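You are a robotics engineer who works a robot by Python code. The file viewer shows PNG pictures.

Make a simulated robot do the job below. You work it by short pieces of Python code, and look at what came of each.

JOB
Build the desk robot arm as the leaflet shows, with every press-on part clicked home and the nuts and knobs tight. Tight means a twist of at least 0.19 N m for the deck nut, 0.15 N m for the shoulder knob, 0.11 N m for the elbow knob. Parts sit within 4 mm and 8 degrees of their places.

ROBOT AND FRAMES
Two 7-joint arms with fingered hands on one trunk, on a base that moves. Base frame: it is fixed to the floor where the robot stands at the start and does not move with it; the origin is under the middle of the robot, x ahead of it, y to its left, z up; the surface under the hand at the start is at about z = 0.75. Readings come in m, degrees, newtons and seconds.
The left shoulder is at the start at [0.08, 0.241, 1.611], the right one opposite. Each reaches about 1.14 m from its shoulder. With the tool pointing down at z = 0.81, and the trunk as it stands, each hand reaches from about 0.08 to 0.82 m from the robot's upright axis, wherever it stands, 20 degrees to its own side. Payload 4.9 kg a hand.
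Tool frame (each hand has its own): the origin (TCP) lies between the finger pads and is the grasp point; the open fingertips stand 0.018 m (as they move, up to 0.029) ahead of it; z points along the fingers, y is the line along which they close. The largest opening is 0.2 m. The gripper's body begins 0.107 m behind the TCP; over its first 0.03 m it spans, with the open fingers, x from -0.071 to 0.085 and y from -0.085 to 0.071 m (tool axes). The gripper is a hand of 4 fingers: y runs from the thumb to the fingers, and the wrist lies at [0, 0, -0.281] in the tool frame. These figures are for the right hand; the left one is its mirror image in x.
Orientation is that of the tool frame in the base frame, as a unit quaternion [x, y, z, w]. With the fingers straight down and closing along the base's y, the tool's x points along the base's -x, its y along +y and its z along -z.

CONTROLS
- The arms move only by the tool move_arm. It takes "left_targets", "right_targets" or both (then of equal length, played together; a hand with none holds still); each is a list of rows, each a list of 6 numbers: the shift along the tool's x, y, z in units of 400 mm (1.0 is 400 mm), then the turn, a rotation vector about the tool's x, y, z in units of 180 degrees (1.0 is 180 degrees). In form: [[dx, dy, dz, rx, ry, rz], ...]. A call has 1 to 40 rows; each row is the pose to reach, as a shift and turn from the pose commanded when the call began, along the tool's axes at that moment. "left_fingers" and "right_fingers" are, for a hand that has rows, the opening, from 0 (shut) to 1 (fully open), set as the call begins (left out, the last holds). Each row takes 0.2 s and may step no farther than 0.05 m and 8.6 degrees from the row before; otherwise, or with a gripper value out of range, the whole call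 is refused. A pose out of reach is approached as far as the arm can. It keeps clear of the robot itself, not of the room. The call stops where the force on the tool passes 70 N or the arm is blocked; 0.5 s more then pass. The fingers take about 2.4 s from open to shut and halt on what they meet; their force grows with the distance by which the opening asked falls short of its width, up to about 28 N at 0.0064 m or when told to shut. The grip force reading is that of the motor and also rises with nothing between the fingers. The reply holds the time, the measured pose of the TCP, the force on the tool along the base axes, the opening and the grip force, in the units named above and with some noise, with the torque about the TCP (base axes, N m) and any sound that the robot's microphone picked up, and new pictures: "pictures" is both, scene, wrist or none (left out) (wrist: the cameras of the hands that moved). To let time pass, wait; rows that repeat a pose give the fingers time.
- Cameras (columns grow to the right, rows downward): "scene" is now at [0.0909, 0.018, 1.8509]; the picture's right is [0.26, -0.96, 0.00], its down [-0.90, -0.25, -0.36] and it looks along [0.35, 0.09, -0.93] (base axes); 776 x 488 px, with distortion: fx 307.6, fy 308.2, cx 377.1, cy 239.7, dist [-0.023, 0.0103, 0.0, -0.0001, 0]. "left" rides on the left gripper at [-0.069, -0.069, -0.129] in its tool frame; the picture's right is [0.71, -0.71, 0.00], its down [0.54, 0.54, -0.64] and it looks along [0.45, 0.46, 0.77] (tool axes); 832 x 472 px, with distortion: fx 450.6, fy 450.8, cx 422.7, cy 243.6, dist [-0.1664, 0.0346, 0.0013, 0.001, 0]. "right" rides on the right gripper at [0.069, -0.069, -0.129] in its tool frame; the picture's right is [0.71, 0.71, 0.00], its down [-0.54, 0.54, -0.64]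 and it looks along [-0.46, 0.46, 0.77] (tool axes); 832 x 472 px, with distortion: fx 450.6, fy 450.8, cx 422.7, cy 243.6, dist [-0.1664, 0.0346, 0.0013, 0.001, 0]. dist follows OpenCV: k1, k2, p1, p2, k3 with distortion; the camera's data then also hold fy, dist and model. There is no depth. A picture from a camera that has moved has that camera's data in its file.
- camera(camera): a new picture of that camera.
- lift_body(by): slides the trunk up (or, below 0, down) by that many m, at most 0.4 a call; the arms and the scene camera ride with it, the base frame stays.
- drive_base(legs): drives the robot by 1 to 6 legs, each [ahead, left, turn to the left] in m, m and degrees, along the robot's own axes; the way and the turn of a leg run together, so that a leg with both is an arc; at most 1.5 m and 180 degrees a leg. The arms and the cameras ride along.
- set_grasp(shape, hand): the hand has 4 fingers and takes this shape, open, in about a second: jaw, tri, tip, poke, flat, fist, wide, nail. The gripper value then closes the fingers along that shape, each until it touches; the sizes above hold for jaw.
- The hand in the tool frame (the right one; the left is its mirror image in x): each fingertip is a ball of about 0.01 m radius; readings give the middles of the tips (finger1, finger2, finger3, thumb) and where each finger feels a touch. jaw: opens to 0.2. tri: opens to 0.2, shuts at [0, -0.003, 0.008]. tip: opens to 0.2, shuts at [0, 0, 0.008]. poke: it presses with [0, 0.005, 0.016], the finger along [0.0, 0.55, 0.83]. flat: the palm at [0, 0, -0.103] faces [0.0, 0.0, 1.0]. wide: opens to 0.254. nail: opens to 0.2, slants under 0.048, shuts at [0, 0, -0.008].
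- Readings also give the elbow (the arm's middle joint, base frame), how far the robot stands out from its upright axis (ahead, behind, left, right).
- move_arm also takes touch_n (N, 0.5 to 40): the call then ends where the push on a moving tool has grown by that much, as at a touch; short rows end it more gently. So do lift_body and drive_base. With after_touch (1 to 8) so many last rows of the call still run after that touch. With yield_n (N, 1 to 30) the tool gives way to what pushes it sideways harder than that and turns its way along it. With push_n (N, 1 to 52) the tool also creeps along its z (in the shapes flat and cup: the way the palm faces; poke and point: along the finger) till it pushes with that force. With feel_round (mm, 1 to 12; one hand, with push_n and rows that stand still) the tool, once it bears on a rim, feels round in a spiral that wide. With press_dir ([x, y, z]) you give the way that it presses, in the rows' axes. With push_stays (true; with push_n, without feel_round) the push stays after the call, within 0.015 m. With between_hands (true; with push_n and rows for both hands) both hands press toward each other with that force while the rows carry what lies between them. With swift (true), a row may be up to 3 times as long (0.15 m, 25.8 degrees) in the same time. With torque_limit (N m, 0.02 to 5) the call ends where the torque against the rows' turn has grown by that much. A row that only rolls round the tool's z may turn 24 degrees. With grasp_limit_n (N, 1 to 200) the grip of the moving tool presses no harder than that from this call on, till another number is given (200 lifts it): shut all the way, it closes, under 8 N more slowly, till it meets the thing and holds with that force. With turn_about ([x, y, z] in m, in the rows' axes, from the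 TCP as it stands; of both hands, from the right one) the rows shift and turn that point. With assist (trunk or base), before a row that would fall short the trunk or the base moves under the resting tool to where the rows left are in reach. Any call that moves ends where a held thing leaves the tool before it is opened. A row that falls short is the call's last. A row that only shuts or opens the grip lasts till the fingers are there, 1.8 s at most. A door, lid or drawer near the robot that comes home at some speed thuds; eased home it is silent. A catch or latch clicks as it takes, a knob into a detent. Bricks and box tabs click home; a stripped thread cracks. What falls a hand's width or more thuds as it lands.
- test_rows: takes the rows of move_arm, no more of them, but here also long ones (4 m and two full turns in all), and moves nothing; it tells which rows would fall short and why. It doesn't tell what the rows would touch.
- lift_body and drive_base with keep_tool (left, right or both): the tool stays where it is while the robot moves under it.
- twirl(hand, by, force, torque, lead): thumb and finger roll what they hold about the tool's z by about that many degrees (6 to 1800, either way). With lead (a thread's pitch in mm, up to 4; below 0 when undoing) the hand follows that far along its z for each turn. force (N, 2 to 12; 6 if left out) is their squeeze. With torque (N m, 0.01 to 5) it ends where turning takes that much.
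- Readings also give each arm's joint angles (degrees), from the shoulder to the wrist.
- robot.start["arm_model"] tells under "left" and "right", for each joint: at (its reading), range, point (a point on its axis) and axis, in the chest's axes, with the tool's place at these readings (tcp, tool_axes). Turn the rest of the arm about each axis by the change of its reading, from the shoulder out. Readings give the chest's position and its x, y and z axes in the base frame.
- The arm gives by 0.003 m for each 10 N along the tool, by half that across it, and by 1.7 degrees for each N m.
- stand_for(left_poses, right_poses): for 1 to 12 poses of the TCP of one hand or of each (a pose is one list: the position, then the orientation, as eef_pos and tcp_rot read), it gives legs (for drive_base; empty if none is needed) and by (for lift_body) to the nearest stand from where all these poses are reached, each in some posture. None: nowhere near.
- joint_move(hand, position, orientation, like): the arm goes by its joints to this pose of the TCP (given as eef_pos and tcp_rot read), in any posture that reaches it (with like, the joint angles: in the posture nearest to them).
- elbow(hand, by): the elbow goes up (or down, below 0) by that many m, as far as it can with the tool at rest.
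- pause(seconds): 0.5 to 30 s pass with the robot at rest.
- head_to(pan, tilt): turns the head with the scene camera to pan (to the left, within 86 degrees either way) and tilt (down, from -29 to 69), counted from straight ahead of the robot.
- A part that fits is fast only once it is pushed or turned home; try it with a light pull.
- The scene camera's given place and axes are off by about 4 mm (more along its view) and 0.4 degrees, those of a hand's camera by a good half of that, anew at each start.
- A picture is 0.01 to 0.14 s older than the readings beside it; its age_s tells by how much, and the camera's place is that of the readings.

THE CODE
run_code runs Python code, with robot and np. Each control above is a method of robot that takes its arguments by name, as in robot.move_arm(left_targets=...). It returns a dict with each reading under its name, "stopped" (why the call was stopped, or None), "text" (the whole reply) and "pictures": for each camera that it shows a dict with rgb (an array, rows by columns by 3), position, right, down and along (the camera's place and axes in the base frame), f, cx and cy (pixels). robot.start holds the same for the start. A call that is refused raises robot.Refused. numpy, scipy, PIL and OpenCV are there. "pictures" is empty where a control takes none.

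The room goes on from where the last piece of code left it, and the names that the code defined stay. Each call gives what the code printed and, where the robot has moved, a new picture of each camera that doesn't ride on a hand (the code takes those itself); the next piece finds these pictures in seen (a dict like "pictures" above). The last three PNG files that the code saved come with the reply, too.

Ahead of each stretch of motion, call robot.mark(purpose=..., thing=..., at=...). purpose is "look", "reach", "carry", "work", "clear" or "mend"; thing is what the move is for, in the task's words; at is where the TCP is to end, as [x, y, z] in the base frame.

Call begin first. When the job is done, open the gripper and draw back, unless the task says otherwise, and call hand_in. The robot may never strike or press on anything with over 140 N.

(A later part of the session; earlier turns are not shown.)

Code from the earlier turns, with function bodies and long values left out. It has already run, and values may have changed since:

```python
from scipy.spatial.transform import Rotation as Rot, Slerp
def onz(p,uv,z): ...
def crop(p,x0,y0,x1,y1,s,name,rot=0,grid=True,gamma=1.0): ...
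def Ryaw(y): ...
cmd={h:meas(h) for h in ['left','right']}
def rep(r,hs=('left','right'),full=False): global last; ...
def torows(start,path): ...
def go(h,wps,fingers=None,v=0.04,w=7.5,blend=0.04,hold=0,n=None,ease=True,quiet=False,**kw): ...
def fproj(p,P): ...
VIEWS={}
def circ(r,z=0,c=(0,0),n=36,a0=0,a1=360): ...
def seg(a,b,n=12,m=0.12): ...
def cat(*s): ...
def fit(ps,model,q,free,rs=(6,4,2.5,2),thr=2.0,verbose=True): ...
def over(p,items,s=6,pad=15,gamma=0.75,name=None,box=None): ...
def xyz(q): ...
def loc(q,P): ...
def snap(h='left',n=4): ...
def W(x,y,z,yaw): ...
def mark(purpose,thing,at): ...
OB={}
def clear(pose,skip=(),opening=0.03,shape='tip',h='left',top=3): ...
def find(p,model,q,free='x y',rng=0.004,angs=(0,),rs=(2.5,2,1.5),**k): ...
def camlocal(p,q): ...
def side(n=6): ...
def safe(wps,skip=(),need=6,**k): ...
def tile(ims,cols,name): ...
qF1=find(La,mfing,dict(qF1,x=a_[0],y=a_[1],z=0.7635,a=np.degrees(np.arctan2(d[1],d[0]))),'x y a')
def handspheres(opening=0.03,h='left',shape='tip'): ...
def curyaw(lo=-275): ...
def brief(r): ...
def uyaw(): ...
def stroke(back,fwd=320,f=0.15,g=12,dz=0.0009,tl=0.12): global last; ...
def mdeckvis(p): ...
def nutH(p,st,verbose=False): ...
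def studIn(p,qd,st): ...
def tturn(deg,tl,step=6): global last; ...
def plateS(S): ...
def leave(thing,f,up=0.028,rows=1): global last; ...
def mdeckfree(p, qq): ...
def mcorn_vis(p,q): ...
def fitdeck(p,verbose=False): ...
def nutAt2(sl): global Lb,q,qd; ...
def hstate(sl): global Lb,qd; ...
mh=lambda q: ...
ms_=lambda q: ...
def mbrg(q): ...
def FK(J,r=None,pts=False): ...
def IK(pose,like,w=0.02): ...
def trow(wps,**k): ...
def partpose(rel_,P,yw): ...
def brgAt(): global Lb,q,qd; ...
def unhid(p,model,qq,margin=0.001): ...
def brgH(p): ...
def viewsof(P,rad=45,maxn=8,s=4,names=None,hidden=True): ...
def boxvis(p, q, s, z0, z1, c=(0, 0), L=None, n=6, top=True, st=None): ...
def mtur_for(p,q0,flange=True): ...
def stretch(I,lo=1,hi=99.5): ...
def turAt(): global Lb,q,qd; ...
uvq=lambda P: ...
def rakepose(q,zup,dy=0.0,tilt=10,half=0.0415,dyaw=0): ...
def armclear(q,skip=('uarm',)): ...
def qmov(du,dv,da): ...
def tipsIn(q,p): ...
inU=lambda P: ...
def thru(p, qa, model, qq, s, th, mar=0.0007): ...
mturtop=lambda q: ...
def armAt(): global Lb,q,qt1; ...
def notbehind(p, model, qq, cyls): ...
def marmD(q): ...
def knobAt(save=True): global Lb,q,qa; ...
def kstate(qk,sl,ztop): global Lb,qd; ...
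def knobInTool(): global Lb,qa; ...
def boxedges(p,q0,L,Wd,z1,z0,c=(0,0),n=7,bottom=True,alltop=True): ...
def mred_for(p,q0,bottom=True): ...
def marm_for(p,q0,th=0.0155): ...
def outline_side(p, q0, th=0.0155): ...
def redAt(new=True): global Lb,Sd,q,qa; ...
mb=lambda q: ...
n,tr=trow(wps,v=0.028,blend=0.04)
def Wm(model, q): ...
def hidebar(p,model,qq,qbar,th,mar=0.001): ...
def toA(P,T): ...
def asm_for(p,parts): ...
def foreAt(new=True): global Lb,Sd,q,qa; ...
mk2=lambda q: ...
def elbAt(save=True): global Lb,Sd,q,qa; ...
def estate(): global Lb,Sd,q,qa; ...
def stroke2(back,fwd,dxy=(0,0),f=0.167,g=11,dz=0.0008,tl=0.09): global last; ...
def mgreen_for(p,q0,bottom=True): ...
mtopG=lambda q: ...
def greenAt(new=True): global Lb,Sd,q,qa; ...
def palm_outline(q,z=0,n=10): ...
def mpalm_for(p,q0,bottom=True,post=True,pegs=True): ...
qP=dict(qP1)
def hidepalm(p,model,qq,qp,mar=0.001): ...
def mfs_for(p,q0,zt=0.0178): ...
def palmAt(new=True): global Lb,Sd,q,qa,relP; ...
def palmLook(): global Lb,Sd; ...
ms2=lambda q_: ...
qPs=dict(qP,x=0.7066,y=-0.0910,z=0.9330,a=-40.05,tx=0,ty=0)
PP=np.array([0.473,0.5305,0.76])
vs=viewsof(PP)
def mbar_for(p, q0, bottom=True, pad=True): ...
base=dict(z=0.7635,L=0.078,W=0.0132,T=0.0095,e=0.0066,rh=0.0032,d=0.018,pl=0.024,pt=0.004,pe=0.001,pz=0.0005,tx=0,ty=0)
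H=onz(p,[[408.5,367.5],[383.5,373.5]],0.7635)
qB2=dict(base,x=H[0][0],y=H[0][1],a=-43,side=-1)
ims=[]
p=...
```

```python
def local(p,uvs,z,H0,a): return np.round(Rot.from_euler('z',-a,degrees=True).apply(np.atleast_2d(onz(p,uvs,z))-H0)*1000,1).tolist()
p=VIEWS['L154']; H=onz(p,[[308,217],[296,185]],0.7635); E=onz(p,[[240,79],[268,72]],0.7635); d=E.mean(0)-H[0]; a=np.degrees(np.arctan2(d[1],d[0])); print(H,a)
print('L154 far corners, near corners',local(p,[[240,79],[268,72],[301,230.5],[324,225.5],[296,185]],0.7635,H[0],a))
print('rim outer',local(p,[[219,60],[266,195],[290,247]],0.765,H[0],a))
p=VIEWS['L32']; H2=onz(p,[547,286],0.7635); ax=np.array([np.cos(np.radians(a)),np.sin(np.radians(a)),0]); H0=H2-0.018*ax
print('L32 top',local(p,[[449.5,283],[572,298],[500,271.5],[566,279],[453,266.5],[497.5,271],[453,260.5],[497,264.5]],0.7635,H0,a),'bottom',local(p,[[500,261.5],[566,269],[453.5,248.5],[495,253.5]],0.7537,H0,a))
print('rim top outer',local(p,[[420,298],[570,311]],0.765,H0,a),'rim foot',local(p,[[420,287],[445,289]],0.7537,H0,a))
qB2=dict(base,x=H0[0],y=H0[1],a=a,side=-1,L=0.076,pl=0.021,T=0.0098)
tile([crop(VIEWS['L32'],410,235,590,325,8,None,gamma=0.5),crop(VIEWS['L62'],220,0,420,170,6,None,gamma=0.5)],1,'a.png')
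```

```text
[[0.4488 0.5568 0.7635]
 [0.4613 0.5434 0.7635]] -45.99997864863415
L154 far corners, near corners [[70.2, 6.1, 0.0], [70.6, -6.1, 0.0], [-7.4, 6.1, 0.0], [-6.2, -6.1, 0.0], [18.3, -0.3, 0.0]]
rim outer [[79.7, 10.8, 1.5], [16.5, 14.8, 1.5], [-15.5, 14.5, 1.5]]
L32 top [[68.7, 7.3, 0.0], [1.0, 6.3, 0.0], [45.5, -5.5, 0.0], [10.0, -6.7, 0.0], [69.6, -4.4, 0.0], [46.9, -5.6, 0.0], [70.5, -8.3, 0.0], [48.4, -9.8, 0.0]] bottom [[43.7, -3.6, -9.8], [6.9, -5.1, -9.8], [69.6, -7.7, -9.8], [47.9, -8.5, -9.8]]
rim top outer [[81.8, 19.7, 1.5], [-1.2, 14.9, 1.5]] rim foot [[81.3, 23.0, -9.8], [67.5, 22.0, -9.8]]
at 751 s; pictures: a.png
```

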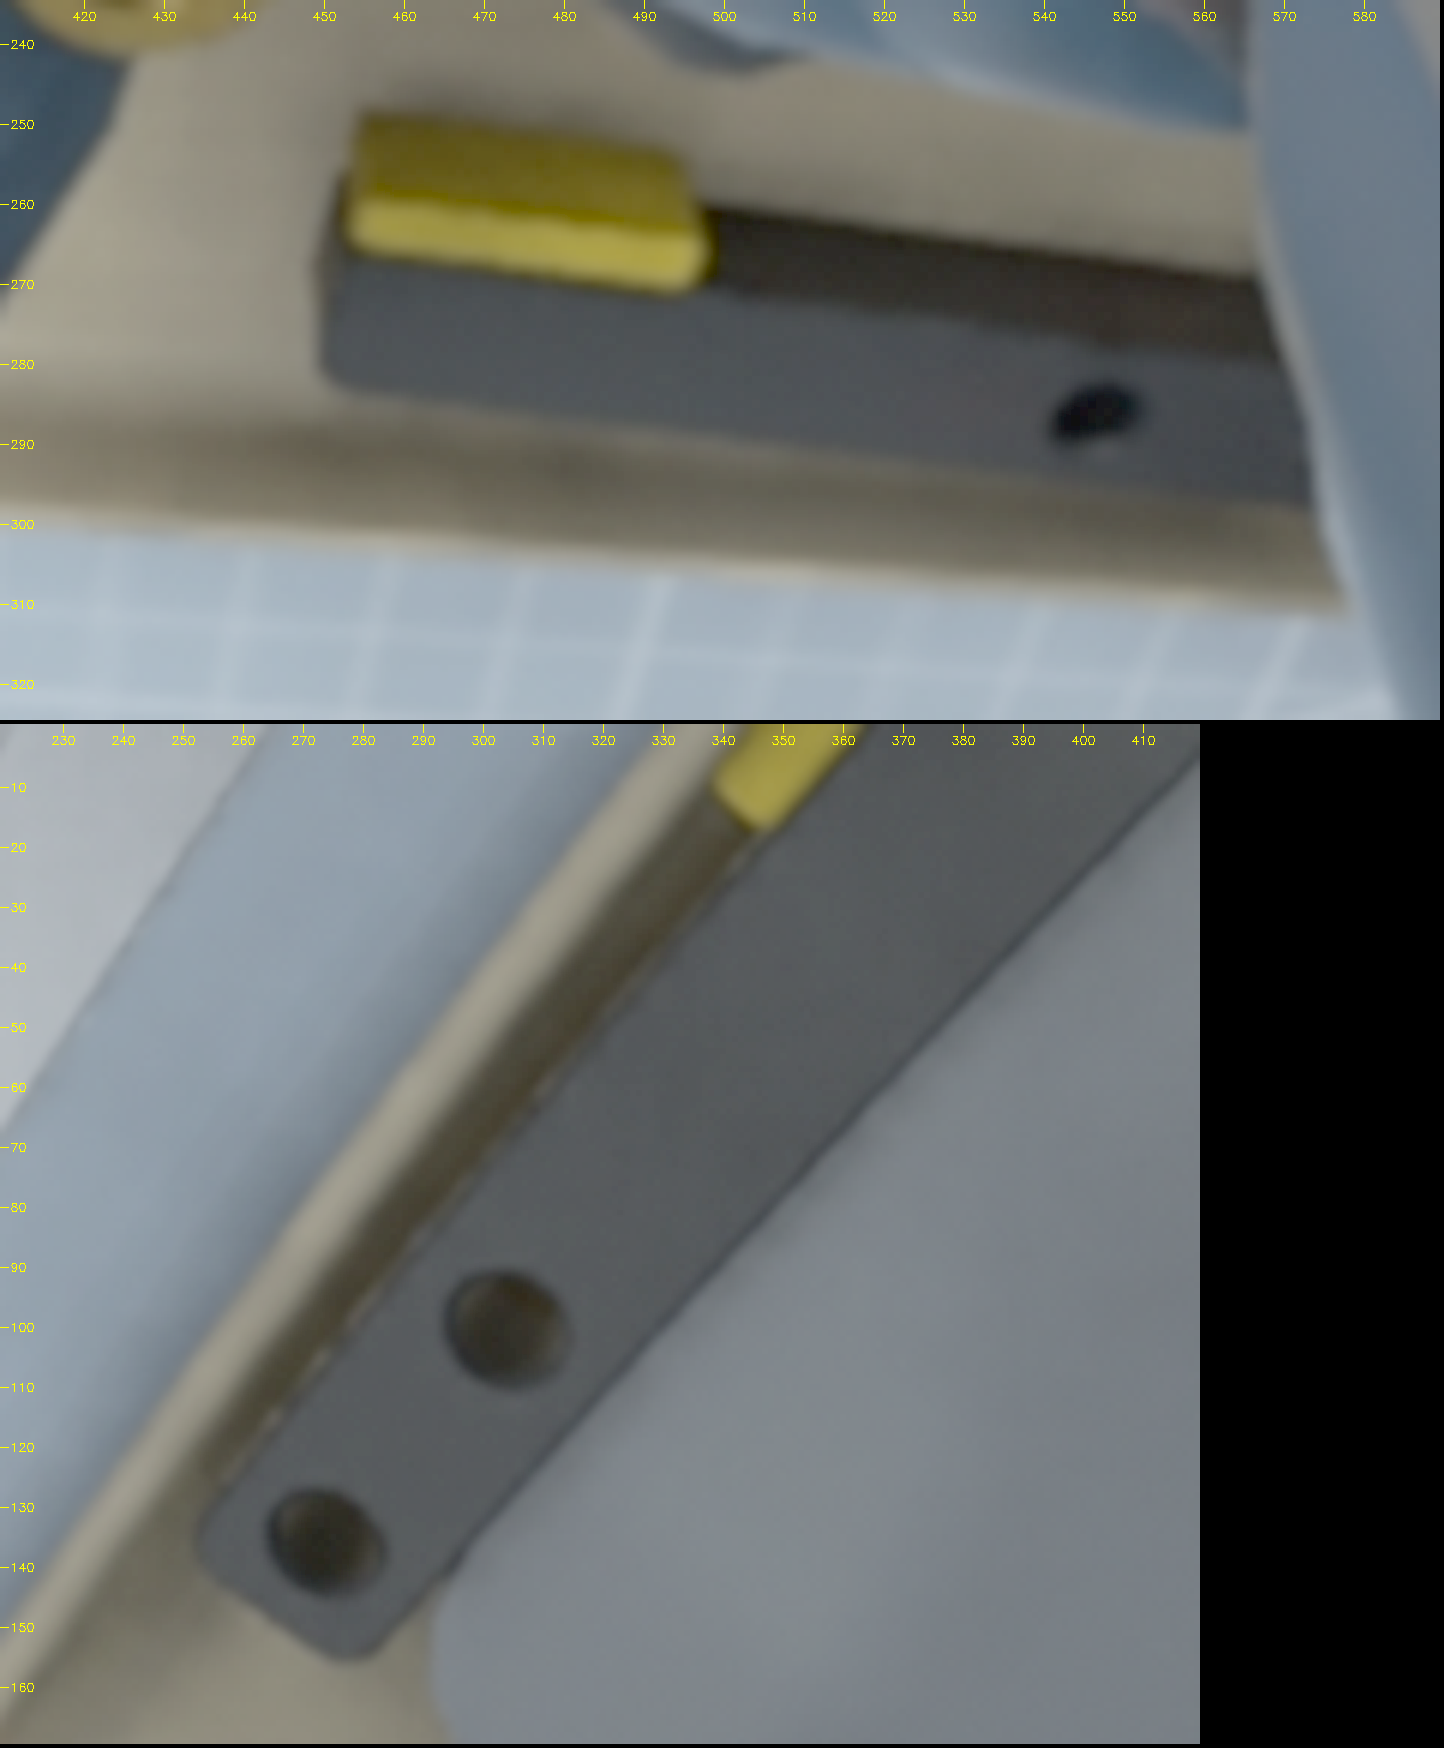

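```python
tile([crop(VIEWS[n],250,80,610,350,2,None,gamma=0.6) for n in ('L46','L93','L95','L96','L99','L49')],3,'a.png')
for n in ('L47','L48','L49','L50','L91','L92','L93','L94','L95','L96','L100'):
    r=VIEWS[n]['r']; print(n,r['left_shape'],r['left_opening'],r['left_grip_force'],r['left_fingertips'],r.get('left_touch'),r['left_eef_pos'],r['left_force'])
print([(n,p['r']['left_shape'],round(p['r']['left_opening'],4),round(p['r']['left_eef_pos'][2],4),p['r']['left_grip_force']) for n,p in VIEWS.items() if 'r' in p and n[0]=='L' and 38<=int(n[1:])<=85])
```

```text
L47 nail 0.0477 0.1 [[-0.1456, 0.0009, -0.0126], [0.0001, 0.0333, -0.0086], [0.146, 0.0002, -0.0126], [0.0, -0.0328, -0.0085]] None [0.3664, 0.3467, 0.7681] [0.1, 0.0, -0.6]
L48 nail 0.0475 0.0 [[-0.1456, 0.0009, -0.0126], [0.0001, 0.0333, -0.0086], [0.146, 0.0002, -0.0126], [0.0, -0.0328, -0.0085]] [None, [-0.0002, 0.0518, -0.0038], None, None] [0.3666, 0.3478, 0.7555] [-0.3, -1.0, 1.9]
L49 nail 0.0336 7.6 [[-0.1297, -0.0003, -0.0008], [-0.0004, 0.0256, -0.0078], [0.1312, -0.0002, -0.0016], [-0.0003, -0.0263, -0.0091]] [[-0.1304, 0.0002, 0.0061], [-0.0006, 0.0197, 0.0005], [0.1307, 0.0007, 0.0063], [0.0, -0.0189, -0.0048]] [0.367, 0.3475, 0.7578] [0.8, 0.6, 8.0]
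L50 jaw 0.1921 0.0 [[-0.1111, -0.0001, 0.0085], [-0.0001, 0.1062, 0.0093], [0.1105, -0.0005, 0.0085], [-0.0001, -0.1065, 0.0087]] [None, None, [0.1098, 0.0008, 0.0172], None] [0.395, 0.3248, 0.8321] [-0.2, -0.1, 0.4]
L91 nail 0.0482 0.0 [[-0.1453, 0.0003, -0.0126], [0.0005, 0.0369, -0.0026], [0.1462, -0.0002, -0.0129], [-0.0009, -0.0324, -0.0078]] [None, [0.0007, 0.0342, 0.0067], None, None] [0.4049, 0.292, 0.7646] [-0.1, 1.1, 1.9]
L92 nail 0.0465 0.2 [[-0.1453, 0.0003, -0.0126], [-0.0005, 0.0312, -0.0075], [0.1462, -0.0002, -0.0129], [-0.0009, -0.0324, -0.0078]] None [0.4096, 0.3008, 0.7611] [1.0, 1.2, 1.0]
L93 nail 0.0465 0.1 [[-0.1453, 0.0003, -0.0126], [-0.0005, 0.0312, -0.0075], [0.1462, -0.0002, -0.0129], [-0.0009, -0.0324, -0.0078]] [None, [0.0001, 0.0324, 0.0025], None, None] [0.4098, 0.3003, 0.7582] [0.4, -0.2, 0.6]
L94 nail 0.0347 10.8 [[-0.1334, 0.0, -0.0035], [-0.0004, 0.0265, -0.0084], [0.1353, 0.0003, -0.004], [0.0, -0.0269, -0.0074]] [None, [-0.0036, 0.0199, -0.001], [0.1354, 0.0009, 0.0032], [0.0008, -0.0198, 0.0008]] [0.4111, 0.3005, 0.7566] [0.6, -0.1, 3.9]
L95 nail 0.0337 10.0 [[-0.1182, 0.0004, 0.0054], [-0.0005, 0.0253, -0.0079], [0.1176, 0.0002, 0.0064], [0.0, -0.0269, -0.0074]] [[-0.1073, 0.0005, 0.0005], [-0.0048, 0.0193, -0.0004], [0.1183, 0.0016, 0.0143], [-0.0011, -0.021, 0.0011]] [0.4102, 0.3, 0.7684] [-0.5, -0.7, -1.5]
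L96 nail 0.0337 10.0 [[-0.1147, 0.0004, 0.0058], [0.0001, 0.0261, -0.0084], [0.1155, -0.0001, 0.0075], [0.0, -0.0269, -0.0074]] [None, [-0.0053, 0.019, -0.0017], None, [-0.0013, -0.0211, 0.001]] [0.4104, 0.3009, 0.7982] [0.8, -0.2, -0.5]
L100 nail 0.0335 10.2 [[-0.1147, 0.0004, 0.0058], [0.0001, 0.0261, -0.0084], [0.1155, -0.0001, 0.0075], [0.0, -0.0269, -0.0074]] [None, [-0.0037, 0.0194, -0.0009], None, [-0.0009, -0.0211, 0.0011]] [0.6424, 0.0553, 0.8132] [-0.4, -0.7, -0.1]
[('L38', 'tip', 0.0104, 0.8708, 6.9), ('L39', 'tip', 0.0099, 0.8074, 7.4), ('L40', 'jaw', 0.188, 0.8729, 0.0), ('L41', 'jaw', 0.112, 0.7852, 0.1), ('L42', 'jaw', 0.1183, 0.7861, 0.0), ('L43', 'jaw', 0.1185, 0.7731, 0.0), ('L44', 'jaw', 0.1039, 0.7743, 4.3), ('L45', 'jaw', 0.0794, 0.7826, 11.3), ('L46', 'nail', 0.0426, 0.8345, 0.0), ('L47', 'nail', 0.0477, 0.7681, 0.1), ('L48', 'nail', 0.0475, 0.7555, 0.0), ('L49', 'nail', 0.0336, 0.7578, 7.6), ('L50', 'jaw', 0.1921, 0.8321, 0.0), ('L51', 'jaw', 0.098, 0.7878, 0.1), ('L52', 'jaw', 0.098, 0.7878, 0.1), ('L53', 'jaw', 0.1192, 0.8512, 0.1), ('L54', 'tip', 0.0531, 0.8242, 10.9), ('L55', 'tip', 0.0503, 0.7748, 0.1), ('L56', 'tip', 0.0369, 0.7826, 7.7), ('L57', 'tip', 0.0489, 0.8106, 0.0), ('L58', 'tip', 0.0218, 0.7737, 0.1), ('L59', 'tip', 0.0047, 0.8041, 1.8), ('L60', 'tip', 0.0, 0.8115, 2.2), ('L61', 'tip', 0.0519, 0.7892, 0.0), ('L62', 'tip', 0.053, 0.7729, 0.1), ('L63', 'tip', 0.0524, 0.7737, 0.1), ('L64', 'jaw', 0.1891, 0.8448, 0.0), ('L65', 'jaw', 0.1189, 0.7862, 0.0), ('L66', 'jaw', 0.1189, 0.7724, 0.0), ('L67', 'jaw', 0.1074, 0.7728, 0.1), ('L68', 'jaw', 0.0933, 0.7767, 21.1), ('L69', 'jaw', 0.1197, 0.7781, 0.1), ('L70', 'jaw', 0.1183, 0.7736, 0.1), ('L71', 'jaw', 0.1183, 0.7736, 0.1), ('L72', 'jaw', 0.1044, 0.774, 3.9), ('L73', 'jaw', 0.0839, 0.781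, 4.5), ('L74', 'jaw', 0.1154, 0.781, 0.0), ('L75', 'jaw', 0.1155, 0.7725, 0.0), ('L76', 'jaw', 0.1253, 0.7825, 0.1), ('L77', 'flat', 0.0, 0.789, 0.1), ('L78', 'flat', 0.1954, 0.8462, 0.1), ('L79', 'wide', 0.2491, 0.846, 0.0), ('L80', 'wide', 0.1215, 0.8457, 0.2), ('L81', 'wide', 0.2162, 0.7903, 0.1), ('L82', 'wide', 0.2171, 0.7815, 0.1), ('L83', 'wide', 0.1835, 0.7791, 1.1), ('L84', 'wide', 0.1835, 0.7791, 1.1), ('L85', 'nail', 0.2001, 0.8424, 0.0)]
at 751 s; pictures: a.png
```

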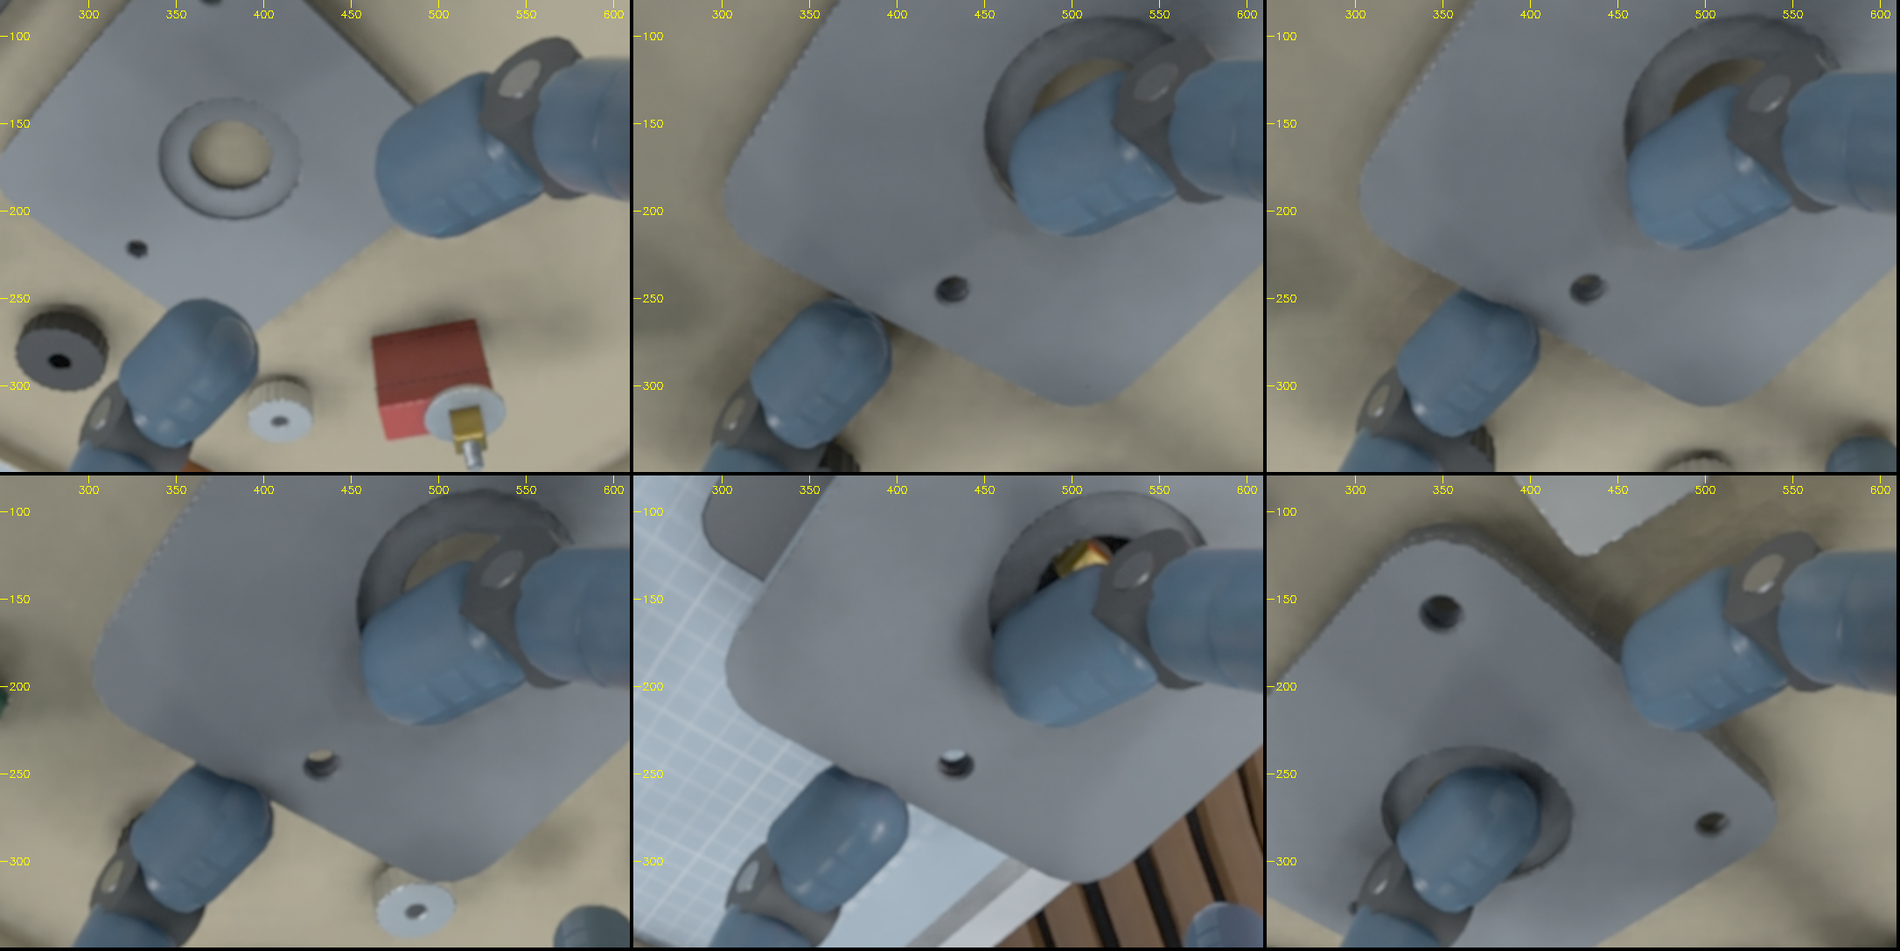

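```python
qB2=dict(qB2,z=0.7625,T=0.0087,W=0.0127,L=0.077,pl=0.023,pe=0.0005); print(qB2)
def addpalm():
    g=[[*loc(qPs,[x,y,0])[0][:2],0.0075,0.933] for x in np.arange(20,62,8)/1000 for y in np.arange(-20,21,8)/1000]+[[*loc(qPs,[x,0,0])[0][:2],0.013,0.933] for x in (0,0.01)]
    OB['palm']=np.array(g); OB['post']=np.array([[*loc(qPs,[0.0326,0,0])[0][:2],0.0055,0.9533]])
    OB['pegs']=np.array([[*loc(qPs,[x,y,0])[0][:2],0.0025,0.9425] for x in (0.0238,0.0418) for y in (0.0187,-0.0187)])
addpalm(); print({k:round(float(OB[k][:,3].max()),3) for k in OB})
Hh=loc(qB2,[0.018,0,0])[0]; ydir=np.array([np.cos(np.radians(44)),np.sin(np.radians(44)),0])
T0=Hh-ydir*0.037
print('hover open',clear(W(T0[0],T0[1],0.86,-46),(),0.2,'tip')); print('drag',clear(W(T0[0],T0[1],0.782,-46),('fing2',),0.06,'tip'))
for dr in (0.035,0.04,0.045,0.05):
    G=loc(qB2,[0.034,-dr,0])[0]; print(dr,clear(W(G[0],G[1],0.7557,-46),('fing2',),0.024,'nail'))
G=loc(qB2,[0.034,-0.045,0])[0]; P2=loc(qPs,[0.0238+0.034,0.0187,0])[0]; P1=loc(qPs,[0.0238+0.034,-0.0187,0])[0]; c0=cmd['left'][0]
print('place',clear(W(P2[0],P2[1],0.937,-40),('palm',),0.013,'nailsq',top=5))
wps=[W(c0[0],c0[1],1.0,-215),W(0.70,-0.04,1.02,-170),W(0.58,0.25,0.98,-100),W(T0[0],T0[1],0.86,-46),W(G[0],G[1],0.755,-46),W(G[0],G[1],0.9,-46),W(0.62,0.1,1.02,-43),W(P2[0],P2[1],1.0,-40),W(P2[0],P2[1],0.935,-40),W(P2[0],P2[1],1.0,-40),W(0.55,0.1,1.0,-130),W(0.37,0.27,0.87,-224),W(0.36,0.275,0.755,-224),W(0.37,0.27,0.87,-224),W(0.55,0.1,1.0,-130),W(P1[0],P1[1],1.0,-40),W(P1[0],P1[1],0.935,-40)]
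for w_ in (wps[:10],[wps[0],wps[1],W(0.62,0.1,1.02,-100)]+wps[7:8]+wps[10:]):
    try: print(robot.test_rows(left_targets=torows(cmd['left'],w_))['text'].split('\n')[0][:400])
    except Exception as e: print(e)
```

```text
{'z': 0.7625, 'L': 0.077, 'W': 0.0127, 'T': 0.0087, 'e': 0.0066, 'rh': 0.0032, 'd': 0.018, 'pl': 0.023, 'pt': 0.004, 'pe': 0.0005, 'pz': 0.0005, 'tx': 0, 'ty': 0, 'x': np.float64(0.44965902906726013), 'y': np.float64(0.5565000647004438), 'a': np.float64(-45.99997864863415), 'side': -1}
{'whitebook': 1.005, 'greenbook': 0.982, 'bluebook': 1.0, 'jig': 0.81, 'boards': 0.775, 'bin': 0.792, 'leaflet': 1.022, 'reddev': 0.83, 'cam': 0.776, 'studB': 0.828, 'studF': 0.828, 'studS': 0.828, 'fing1': 0.764, 'fing2': 0.764, 'deck': 0.814, 'rim': 0.765, 'brg': 0.823, 'turret': 0.882, 'uarm': 0.871, 'knobK': 0.885, 'red': 0.92, 'fore': 0.919, 'knobS': 0.922, 'green': 0.933, 'palm': 0.933, 'post': 0.953, 'pegs': 0.943}
hover open [(66, 'boards'), (94, 'rim'), (95, 'bluebook')]
drag [(1, 'rim'), (42, 'boards'), (95, 'bluebook')]
0.035 [(-4, 'rim'), (36, 'boards'), (94, 'jig')]
0.04 [(-2, 'rim'), (40, 'boards'), (96, 'jig')]
0.045 [(1, 'rim'), (44, 'boards'), (99, 'jig')]
0.05 [(5, 'rim'), (48, 'boards'), (101, 'jig')]
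place [(6, 'pegs'), (10, 'post'), (41, 'fore'), (43, 'green'), (45, 'knobS')]
every row is in reach
every row is in reach
at 751 s; pictures: scene
```

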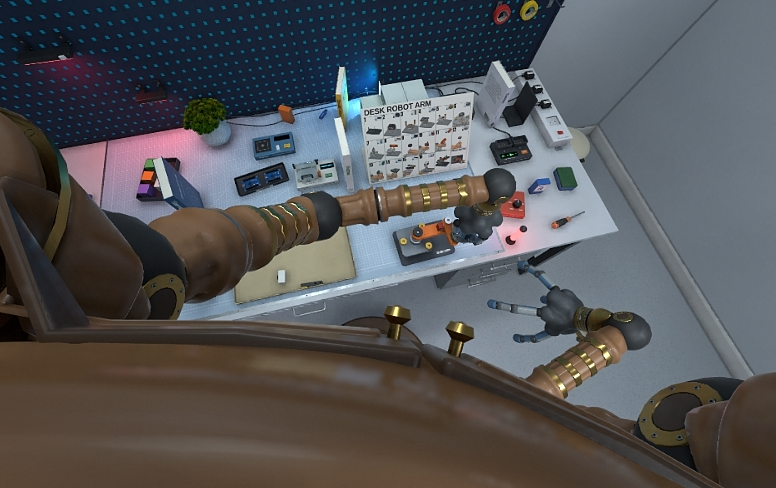

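```python
up=leave('palm plate',0.10,up=0.04)
wp=[(up[0],Ryaw(-218)),W(0.70,-0.045,1.02,-175),W(0.56,0.24,0.98,-100),W(T0[0],T0[1],0.845,-46)]
print(trow(wp)); safe(wp,skip=('palm','post','pegs'),opening=0.02,shape='jaw',need=15)
tr=trow(wp)
if 'every row' in tr[1]:
    mark('reach','gripper finger',[T0[0],T0[1],0.782]); r=go('left',wp,v=0.045,blend=0.025); print(r['left_joint angles'],r['left_elbow'])
    r=robot.set_grasp(shape='nail',hand='left'); rep(r,['left']); print(r['left_fingertips'])
    Lb=snap(); m=mbar_for(Lb,qB2); q=find(Lb,m,qB2,'x y a',rng=0.005,angs=(-3,0,3)); 
    Sd=side(12); tile([over(Lb,[(m,q)],s=6,pad=45,gamma=0.55),crop(Sd,300,280,420,360,7,None,rot=180,gamma=0.7)],2,'a.png')
```

```text
(28, 'every row is in reach')
clearance [(11, 'green'), (34, 'fore'), (44, 'knobS'), (52, 'red')]
Traceback (most recent call last):
  File "code330", line 3, in <module>
    print(trow(wp)); safe(wp,skip=('palm','post','pegs'),opening=0.02,shape='jaw',need=15)
                     ~~~~^^^^^^^^^^^^^^^^^^^^^^^^^^^^^^^^^^^^^^^^^^^^^^^^^^^^^^^^^^^^^^^^^
  File "code43", line 13, in safe
    if c[0][0]<need: raise RuntimeError('path too close')
                     ^^^^^^^^^^^^^^^^^^^^^^^^^^^^^^^^^^^^
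RuntimeError: path too close
at 752 s; pictures: scene
```

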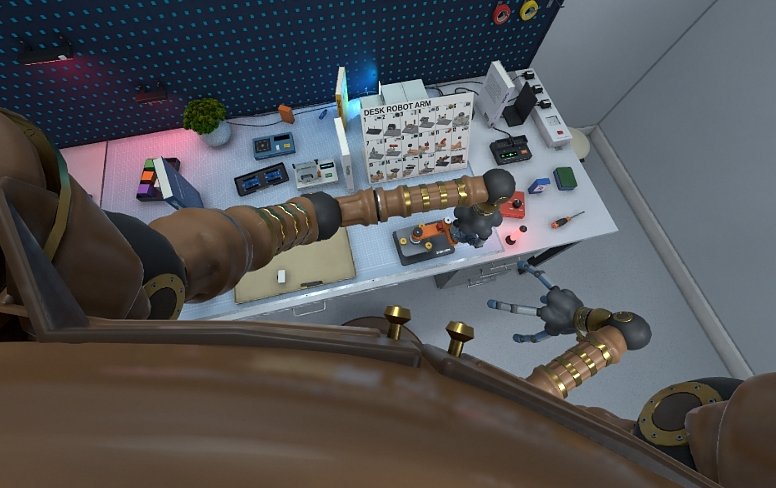

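```python
mark('reach','gripper finger',[T0[0],T0[1],0.782]); r=go('left',wp,v=0.045,blend=0.025); print(r['left_joint angles'],r['left_elbow'])
if not r['stopped']:
    r=robot.set_grasp(shape='nail',hand='left'); rep(r,['left']); print(r['left_fingertips'])
    Lb=snap(); m=mbar_for(Lb,qB2); q=find(Lb,m,qB2,'x y a',rng=0.005,angs=(-3,0,3))
    Sd=side(12); tile([over(Lb,[(m,q)],s=6,pad=45,gamma=0.55),crop(Sd,300,280,420,360,7,None,rot=180,gamma=0.7)],2,'a.png')
```

```text
t 753.2 stopped: stopped in row 3 (left hand): the held thing left the tool; the commanded pose is now the measured one
left [ 0.7266 -0.1094  0.9862] yaw 142.91 z [ 0.0107 -0.0057 -0.9999] F [0.3, 0.4, 0.5] M [0.04, 0.01, -0.01] open 0.0188 grip 0.1
  > left joints allow a turn about the tool's z of: [110.0, -270.0]
  > stopped in row 3 (left hand): the held thing left the tool; the commanded pose is now the measured one
[1.6, 34.1, -68.4, 84.3, 31.4, -96.2, -80.2] [0.4221, 0.1814, 1.2555]
at 753 s; pictures: scene
```

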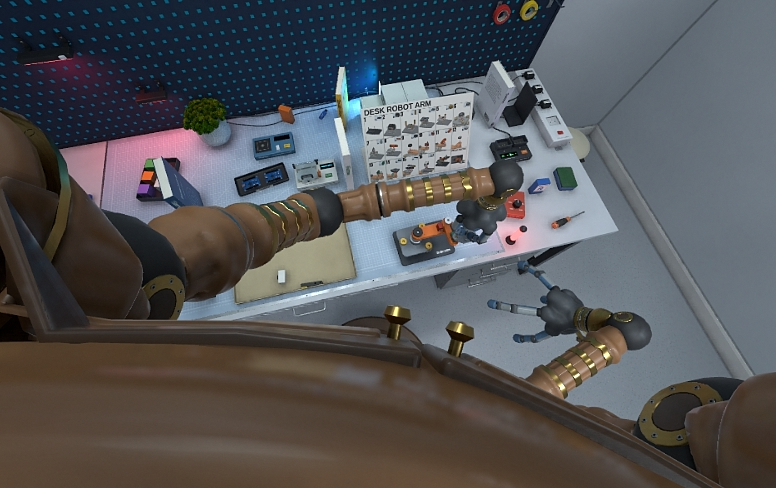

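```python
Lb=snap(); m=unhid(Lb,mpalm_for(Lb,qPs),qPs,0.002); q=find(Lb,m,qPs,'x y z a',rng=0.003); q2=fit(Lb,m,q,'x y z a tx ty')
Sd=side(12); ms=mpalm_for(Sd,qPs); qs=find(Sd,ms,dict(qPs,z=0.935),'x z',rng=0.001); qs2=fit(Sd,ms,qs,'x z tx ty a'); qPside=qs
tile([over(Lb,[(m,q)],s=4,pad=35,gamma=0.6),over(Sd,[(ms,qs)],s=8,pad=15,gamma=0.7)],2,'a.png')
```

```text
L230 [ 0.727  -0.1095  0.9877] yaw 142.75 z [ 0.0102 -0.0049]
{'x': 0.70649, 'y': -0.09132, 'z': 0.93662, 'a': -39.8, 'R': 0.01137, 'xs': 0.01751, 'w': 0.02691, 'xe': 0.0665, 'th': 0.007, 's': 0.00795, 'sp': 0.00801, 'hq': 0.0203, 'xp': 0.03205, 'p1': 0.02354, 'pd': 0.018, 'py': 0.01899, 'pr': 0.0025, 'tx': 0, 'ty': 0} n 72 / 90 med 0.35 in 0.88
{'x': 0.70655, 'y': -0.09054, 'z': 0.93831, 'a': -40.02, 'R': 0.01137, 'xs': 0.01751, 'w': 0.02691, 'xe': 0.0665, 'th': 0.007, 's': 0.00795, 'sp': 0.00801, 'hq': 0.0203, 'xp': 0.03205, 'p1': 0.02354, 'pd': 0.018, 'py': 0.01899, 'pr': 0.0025, 'tx': 1.02, 'ty': -0.05} n 79 / 90 med 0.38 in 0.76
{'x': 0.70622, 'y': np.float64(-0.0904), 'z': 0.93602, 'a': -40.05, 'R': 0.01137, 'xs': 0.01751, 'w': 0.02691, 'xe': 0.0665, 'th': 0.007, 's': 0.00795, 'sp': 0.00801, 'hq': 0.0203, 'xp': 0.03205, 'p1': 0.02354, 'pd': 0.018, 'py': 0.01899, 'pr': 0.0025, 'tx': 0, 'ty': 0} n 175 / 188 med 0.37 in 0.80
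{'x': 0.70592, 'y': np.float64(-0.0904), 'z': 0.93626, 'a': -39.54, 'R': 0.01137, 'xs': 0.01751, 'w': 0.02691, 'xe': 0.0665, 'th': 0.007, 's': 0.00795, 'sp': 0.00801, 'hq': 0.0203, 'xp': 0.03205, 'p1': 0.02354, 'pd': 0.018, 'py': 0.01899, 'pr': 0.0025, 'tx': 0.7, 'ty': 0.1} n 180 / 188 med 0.37 in 0.75
at 753 s; pictures: a.png
```

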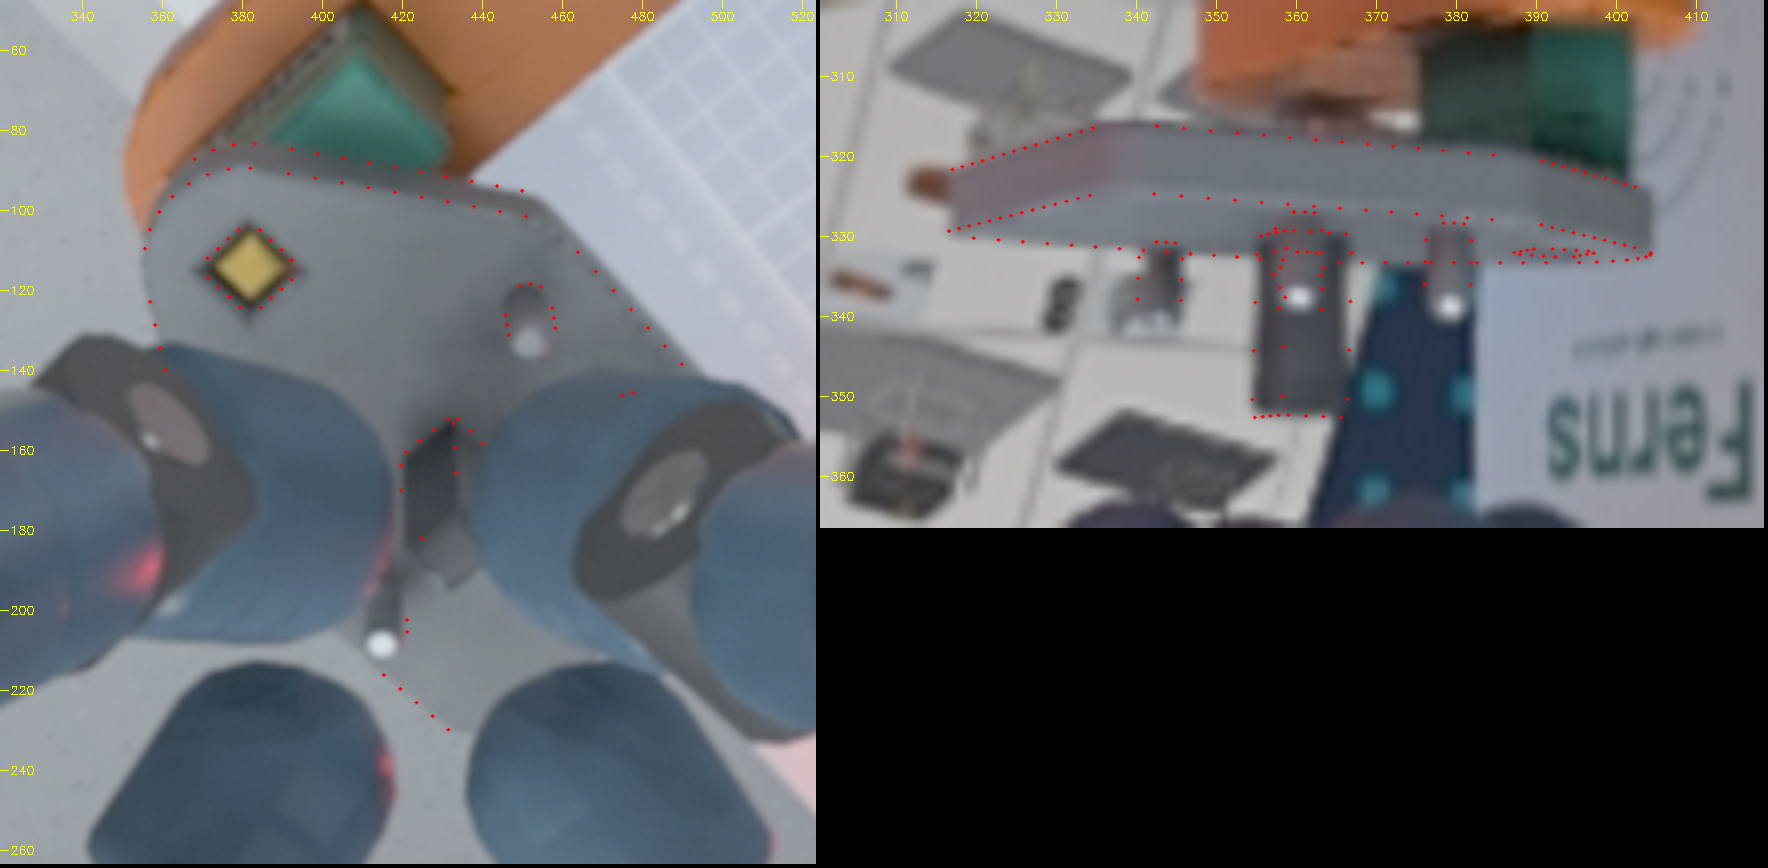

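```python
qPs=dict(qPs,x=0.7064,y=-0.0912,z=0.9350,a=-39.95); addpalm()
for k in ('palm','post','pegs'): OB[k][:,3]+=0.002
wp=[W(0.70,-0.045,1.025,-180),W(0.56,0.24,0.98,-100),W(T0[0],T0[1],0.845,-46)]
safe(wp,opening=0.02,shape='jaw',need=8); tr=trow(wp); print(tr); assert 'every row' in tr[1]
r=go('left',wp,v=0.045,blend=0.03); print(r['left_joint angles'],r['left_elbow'])
if not r['stopped']:
    r=robot.set_grasp(shape='nail',hand='left'); rep(r,['left']); print(r['left_fingertips'])
    Lb=snap(); m=mbar_for(Lb,qB2); q=find(Lb,m,qB2,'x y a',rng=0.005,angs=(-3,0,3))
    over(Lb,[(m,q)],s=6,pad=45,gamma=0.55,name='a.png')
```

```text
clearance [(16, 'post'), (25, 'pegs'), (35, 'palm'), (37, 'green')]
(27, 'every row is in reach')
t 759.6 stopped: None
left [0.4357 0.518  0.841 ] yaw -45.90 z [ 0.0029 -0.0034 -1.    ] F [0.5, 0.7, -0.4] M [-0.01, -0.03, 0.01] open 0.0196 grip 0.0
  > left joints allow a turn about the tool's z of: [160.0, -180.0]
[57.8, 3.8, -23.7, 85.4, 1.9, -88.9, -10.2] [0.1967, 0.1843, 1.1718]
t 760.5 stopped: None
left [0.4357 0.518  0.8411] yaw -45.90 z [ 0.0029 -0.0034 -1.    ] F [0.6, -0.8, -0.2] M [0.0, -0.03, 0.01] open 0.1889 grip 0.1
[[-0.1413, -0.0003, -0.0092], [0.0004, 0.1075, 0.0091], [0.1408, 0.0001, -0.0096], [-0.0002, -0.1079, 0.0086]]
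L231 [0.4363 0.518  0.841 ] yaw -45.97 z [ 0.0036 -0.0051]
{'z': 0.7625, 'L': 0.077, 'W': 0.0127, 'T': 0.0087, 'e': 0.0066, 'rh': 0.0032, 'd': 0.018, 'pl': 0.023, 'pt': 0.004, 'pe': 0.0005, 'pz': 0.0005, 'tx': 0, 'ty': 0, 'x': 0.44952, 'y': 0.55733, 'a': -45.71, 'side': -1} n 140 / 168 med 0.36 in 0.73
at 761 s; pictures: scene, a.png
```

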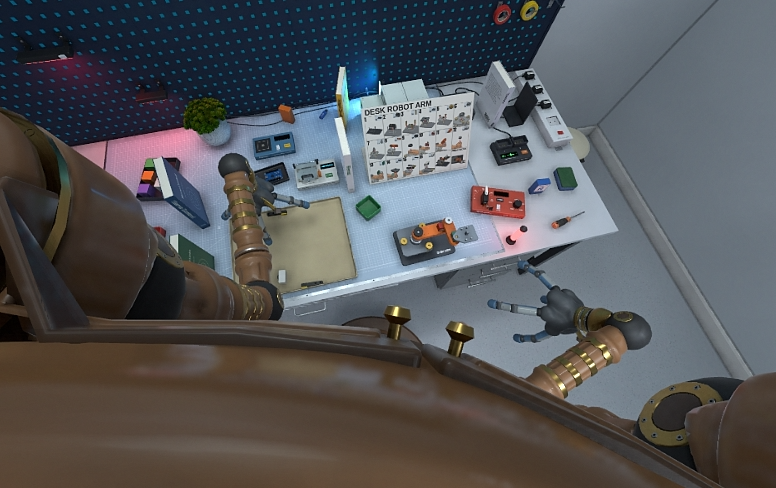

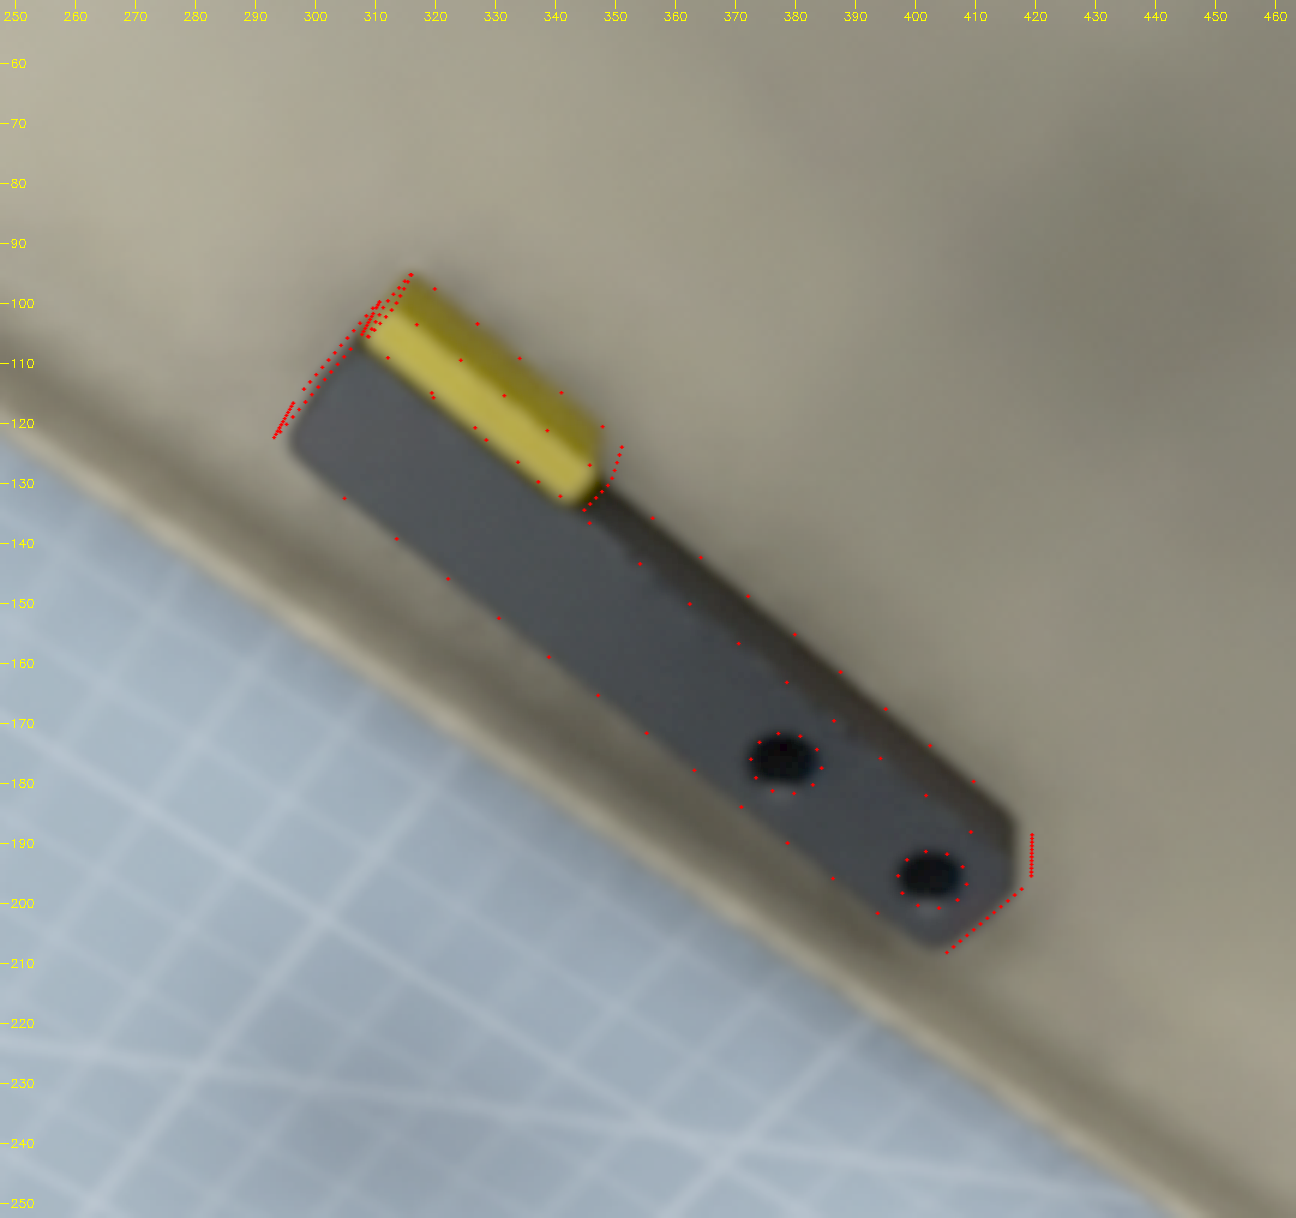

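```python
Lb=snap(n=10); q=fit(Lb,m,dict(q,L=0.0755,e=0.0058,pl=0.0215),'x y a L W T e pl pt pe rh',rs=(2,1.5,1.2)); qB2=dict(q)
for z in (0.761,0.763,0.765):
    print(z,'L231 outer',local(Lb,[[250,121],[350,184],[452,250]],z,xyz(q),q['a']),'L32',local(VIEWS['L32'],[[420,299],[500,305.5],[570,311]],z,xyz(qB2)+[0.0001,-0.0008,0],q['a']))
print('foot',local(Lb,[[250,108],[300,139.5],[420,216]],0.7538,xyz(q),q['a']))
over(Lb,[(m,q)],s=7,pad=35,gamma=0.45,name='a.png')
```

```text
L232 [0.4363 0.518  0.841 ] yaw -45.97 z [ 0.0036 -0.0051]
{'z': 0.7625, 'L': 0.07624, 'W': 0.01283, 'T': 0.00905, 'e': 0.00704, 'rh': 0.00295, 'd': 0.018, 'pl': 0.02172, 'pt': 0.00393, 'pe': -0.00041, 'pz': 0.0005, 'tx': 0, 'ty': 0, 'x': 0.44983, 'y': 0.55698, 'a': -45.61, 'side': -1} n 146 / 168 med 0.21 in 0.88
0.761 L231 outer [[87.2, 21.4, -1.5], [25.3, 15.3, -1.5], [-49.7, 8.8, -1.5]] L32 [[80.6, 24.2, -1.5], [36.5, 21.5, -1.5], [-4.3, 19.1, -1.5]]
0.763 L231 outer [[87.2, 20.1, 0.5], [25.9, 14.1, 0.5], [-48.4, 7.7, 0.5]] L32 [[81.0, 22.1, 0.5], [37.4, 19.3, 0.5], [-2.9, 17.0, 0.5]]
0.765 L231 outer [[87.2, 18.9, 2.5], [26.5, 12.9, 2.5], [-47.1, 6.5, 2.5]] L32 [[81.4, 19.9, 2.5], [38.3, 17.2, 2.5], [-1.5, 15.0, 2.5]]
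foot [[91.1, 19.5, -8.7], [60.7, 16.3, -8.7], [-21.2, 7.9, -8.7]]
at 761 s; pictures: a.png
```

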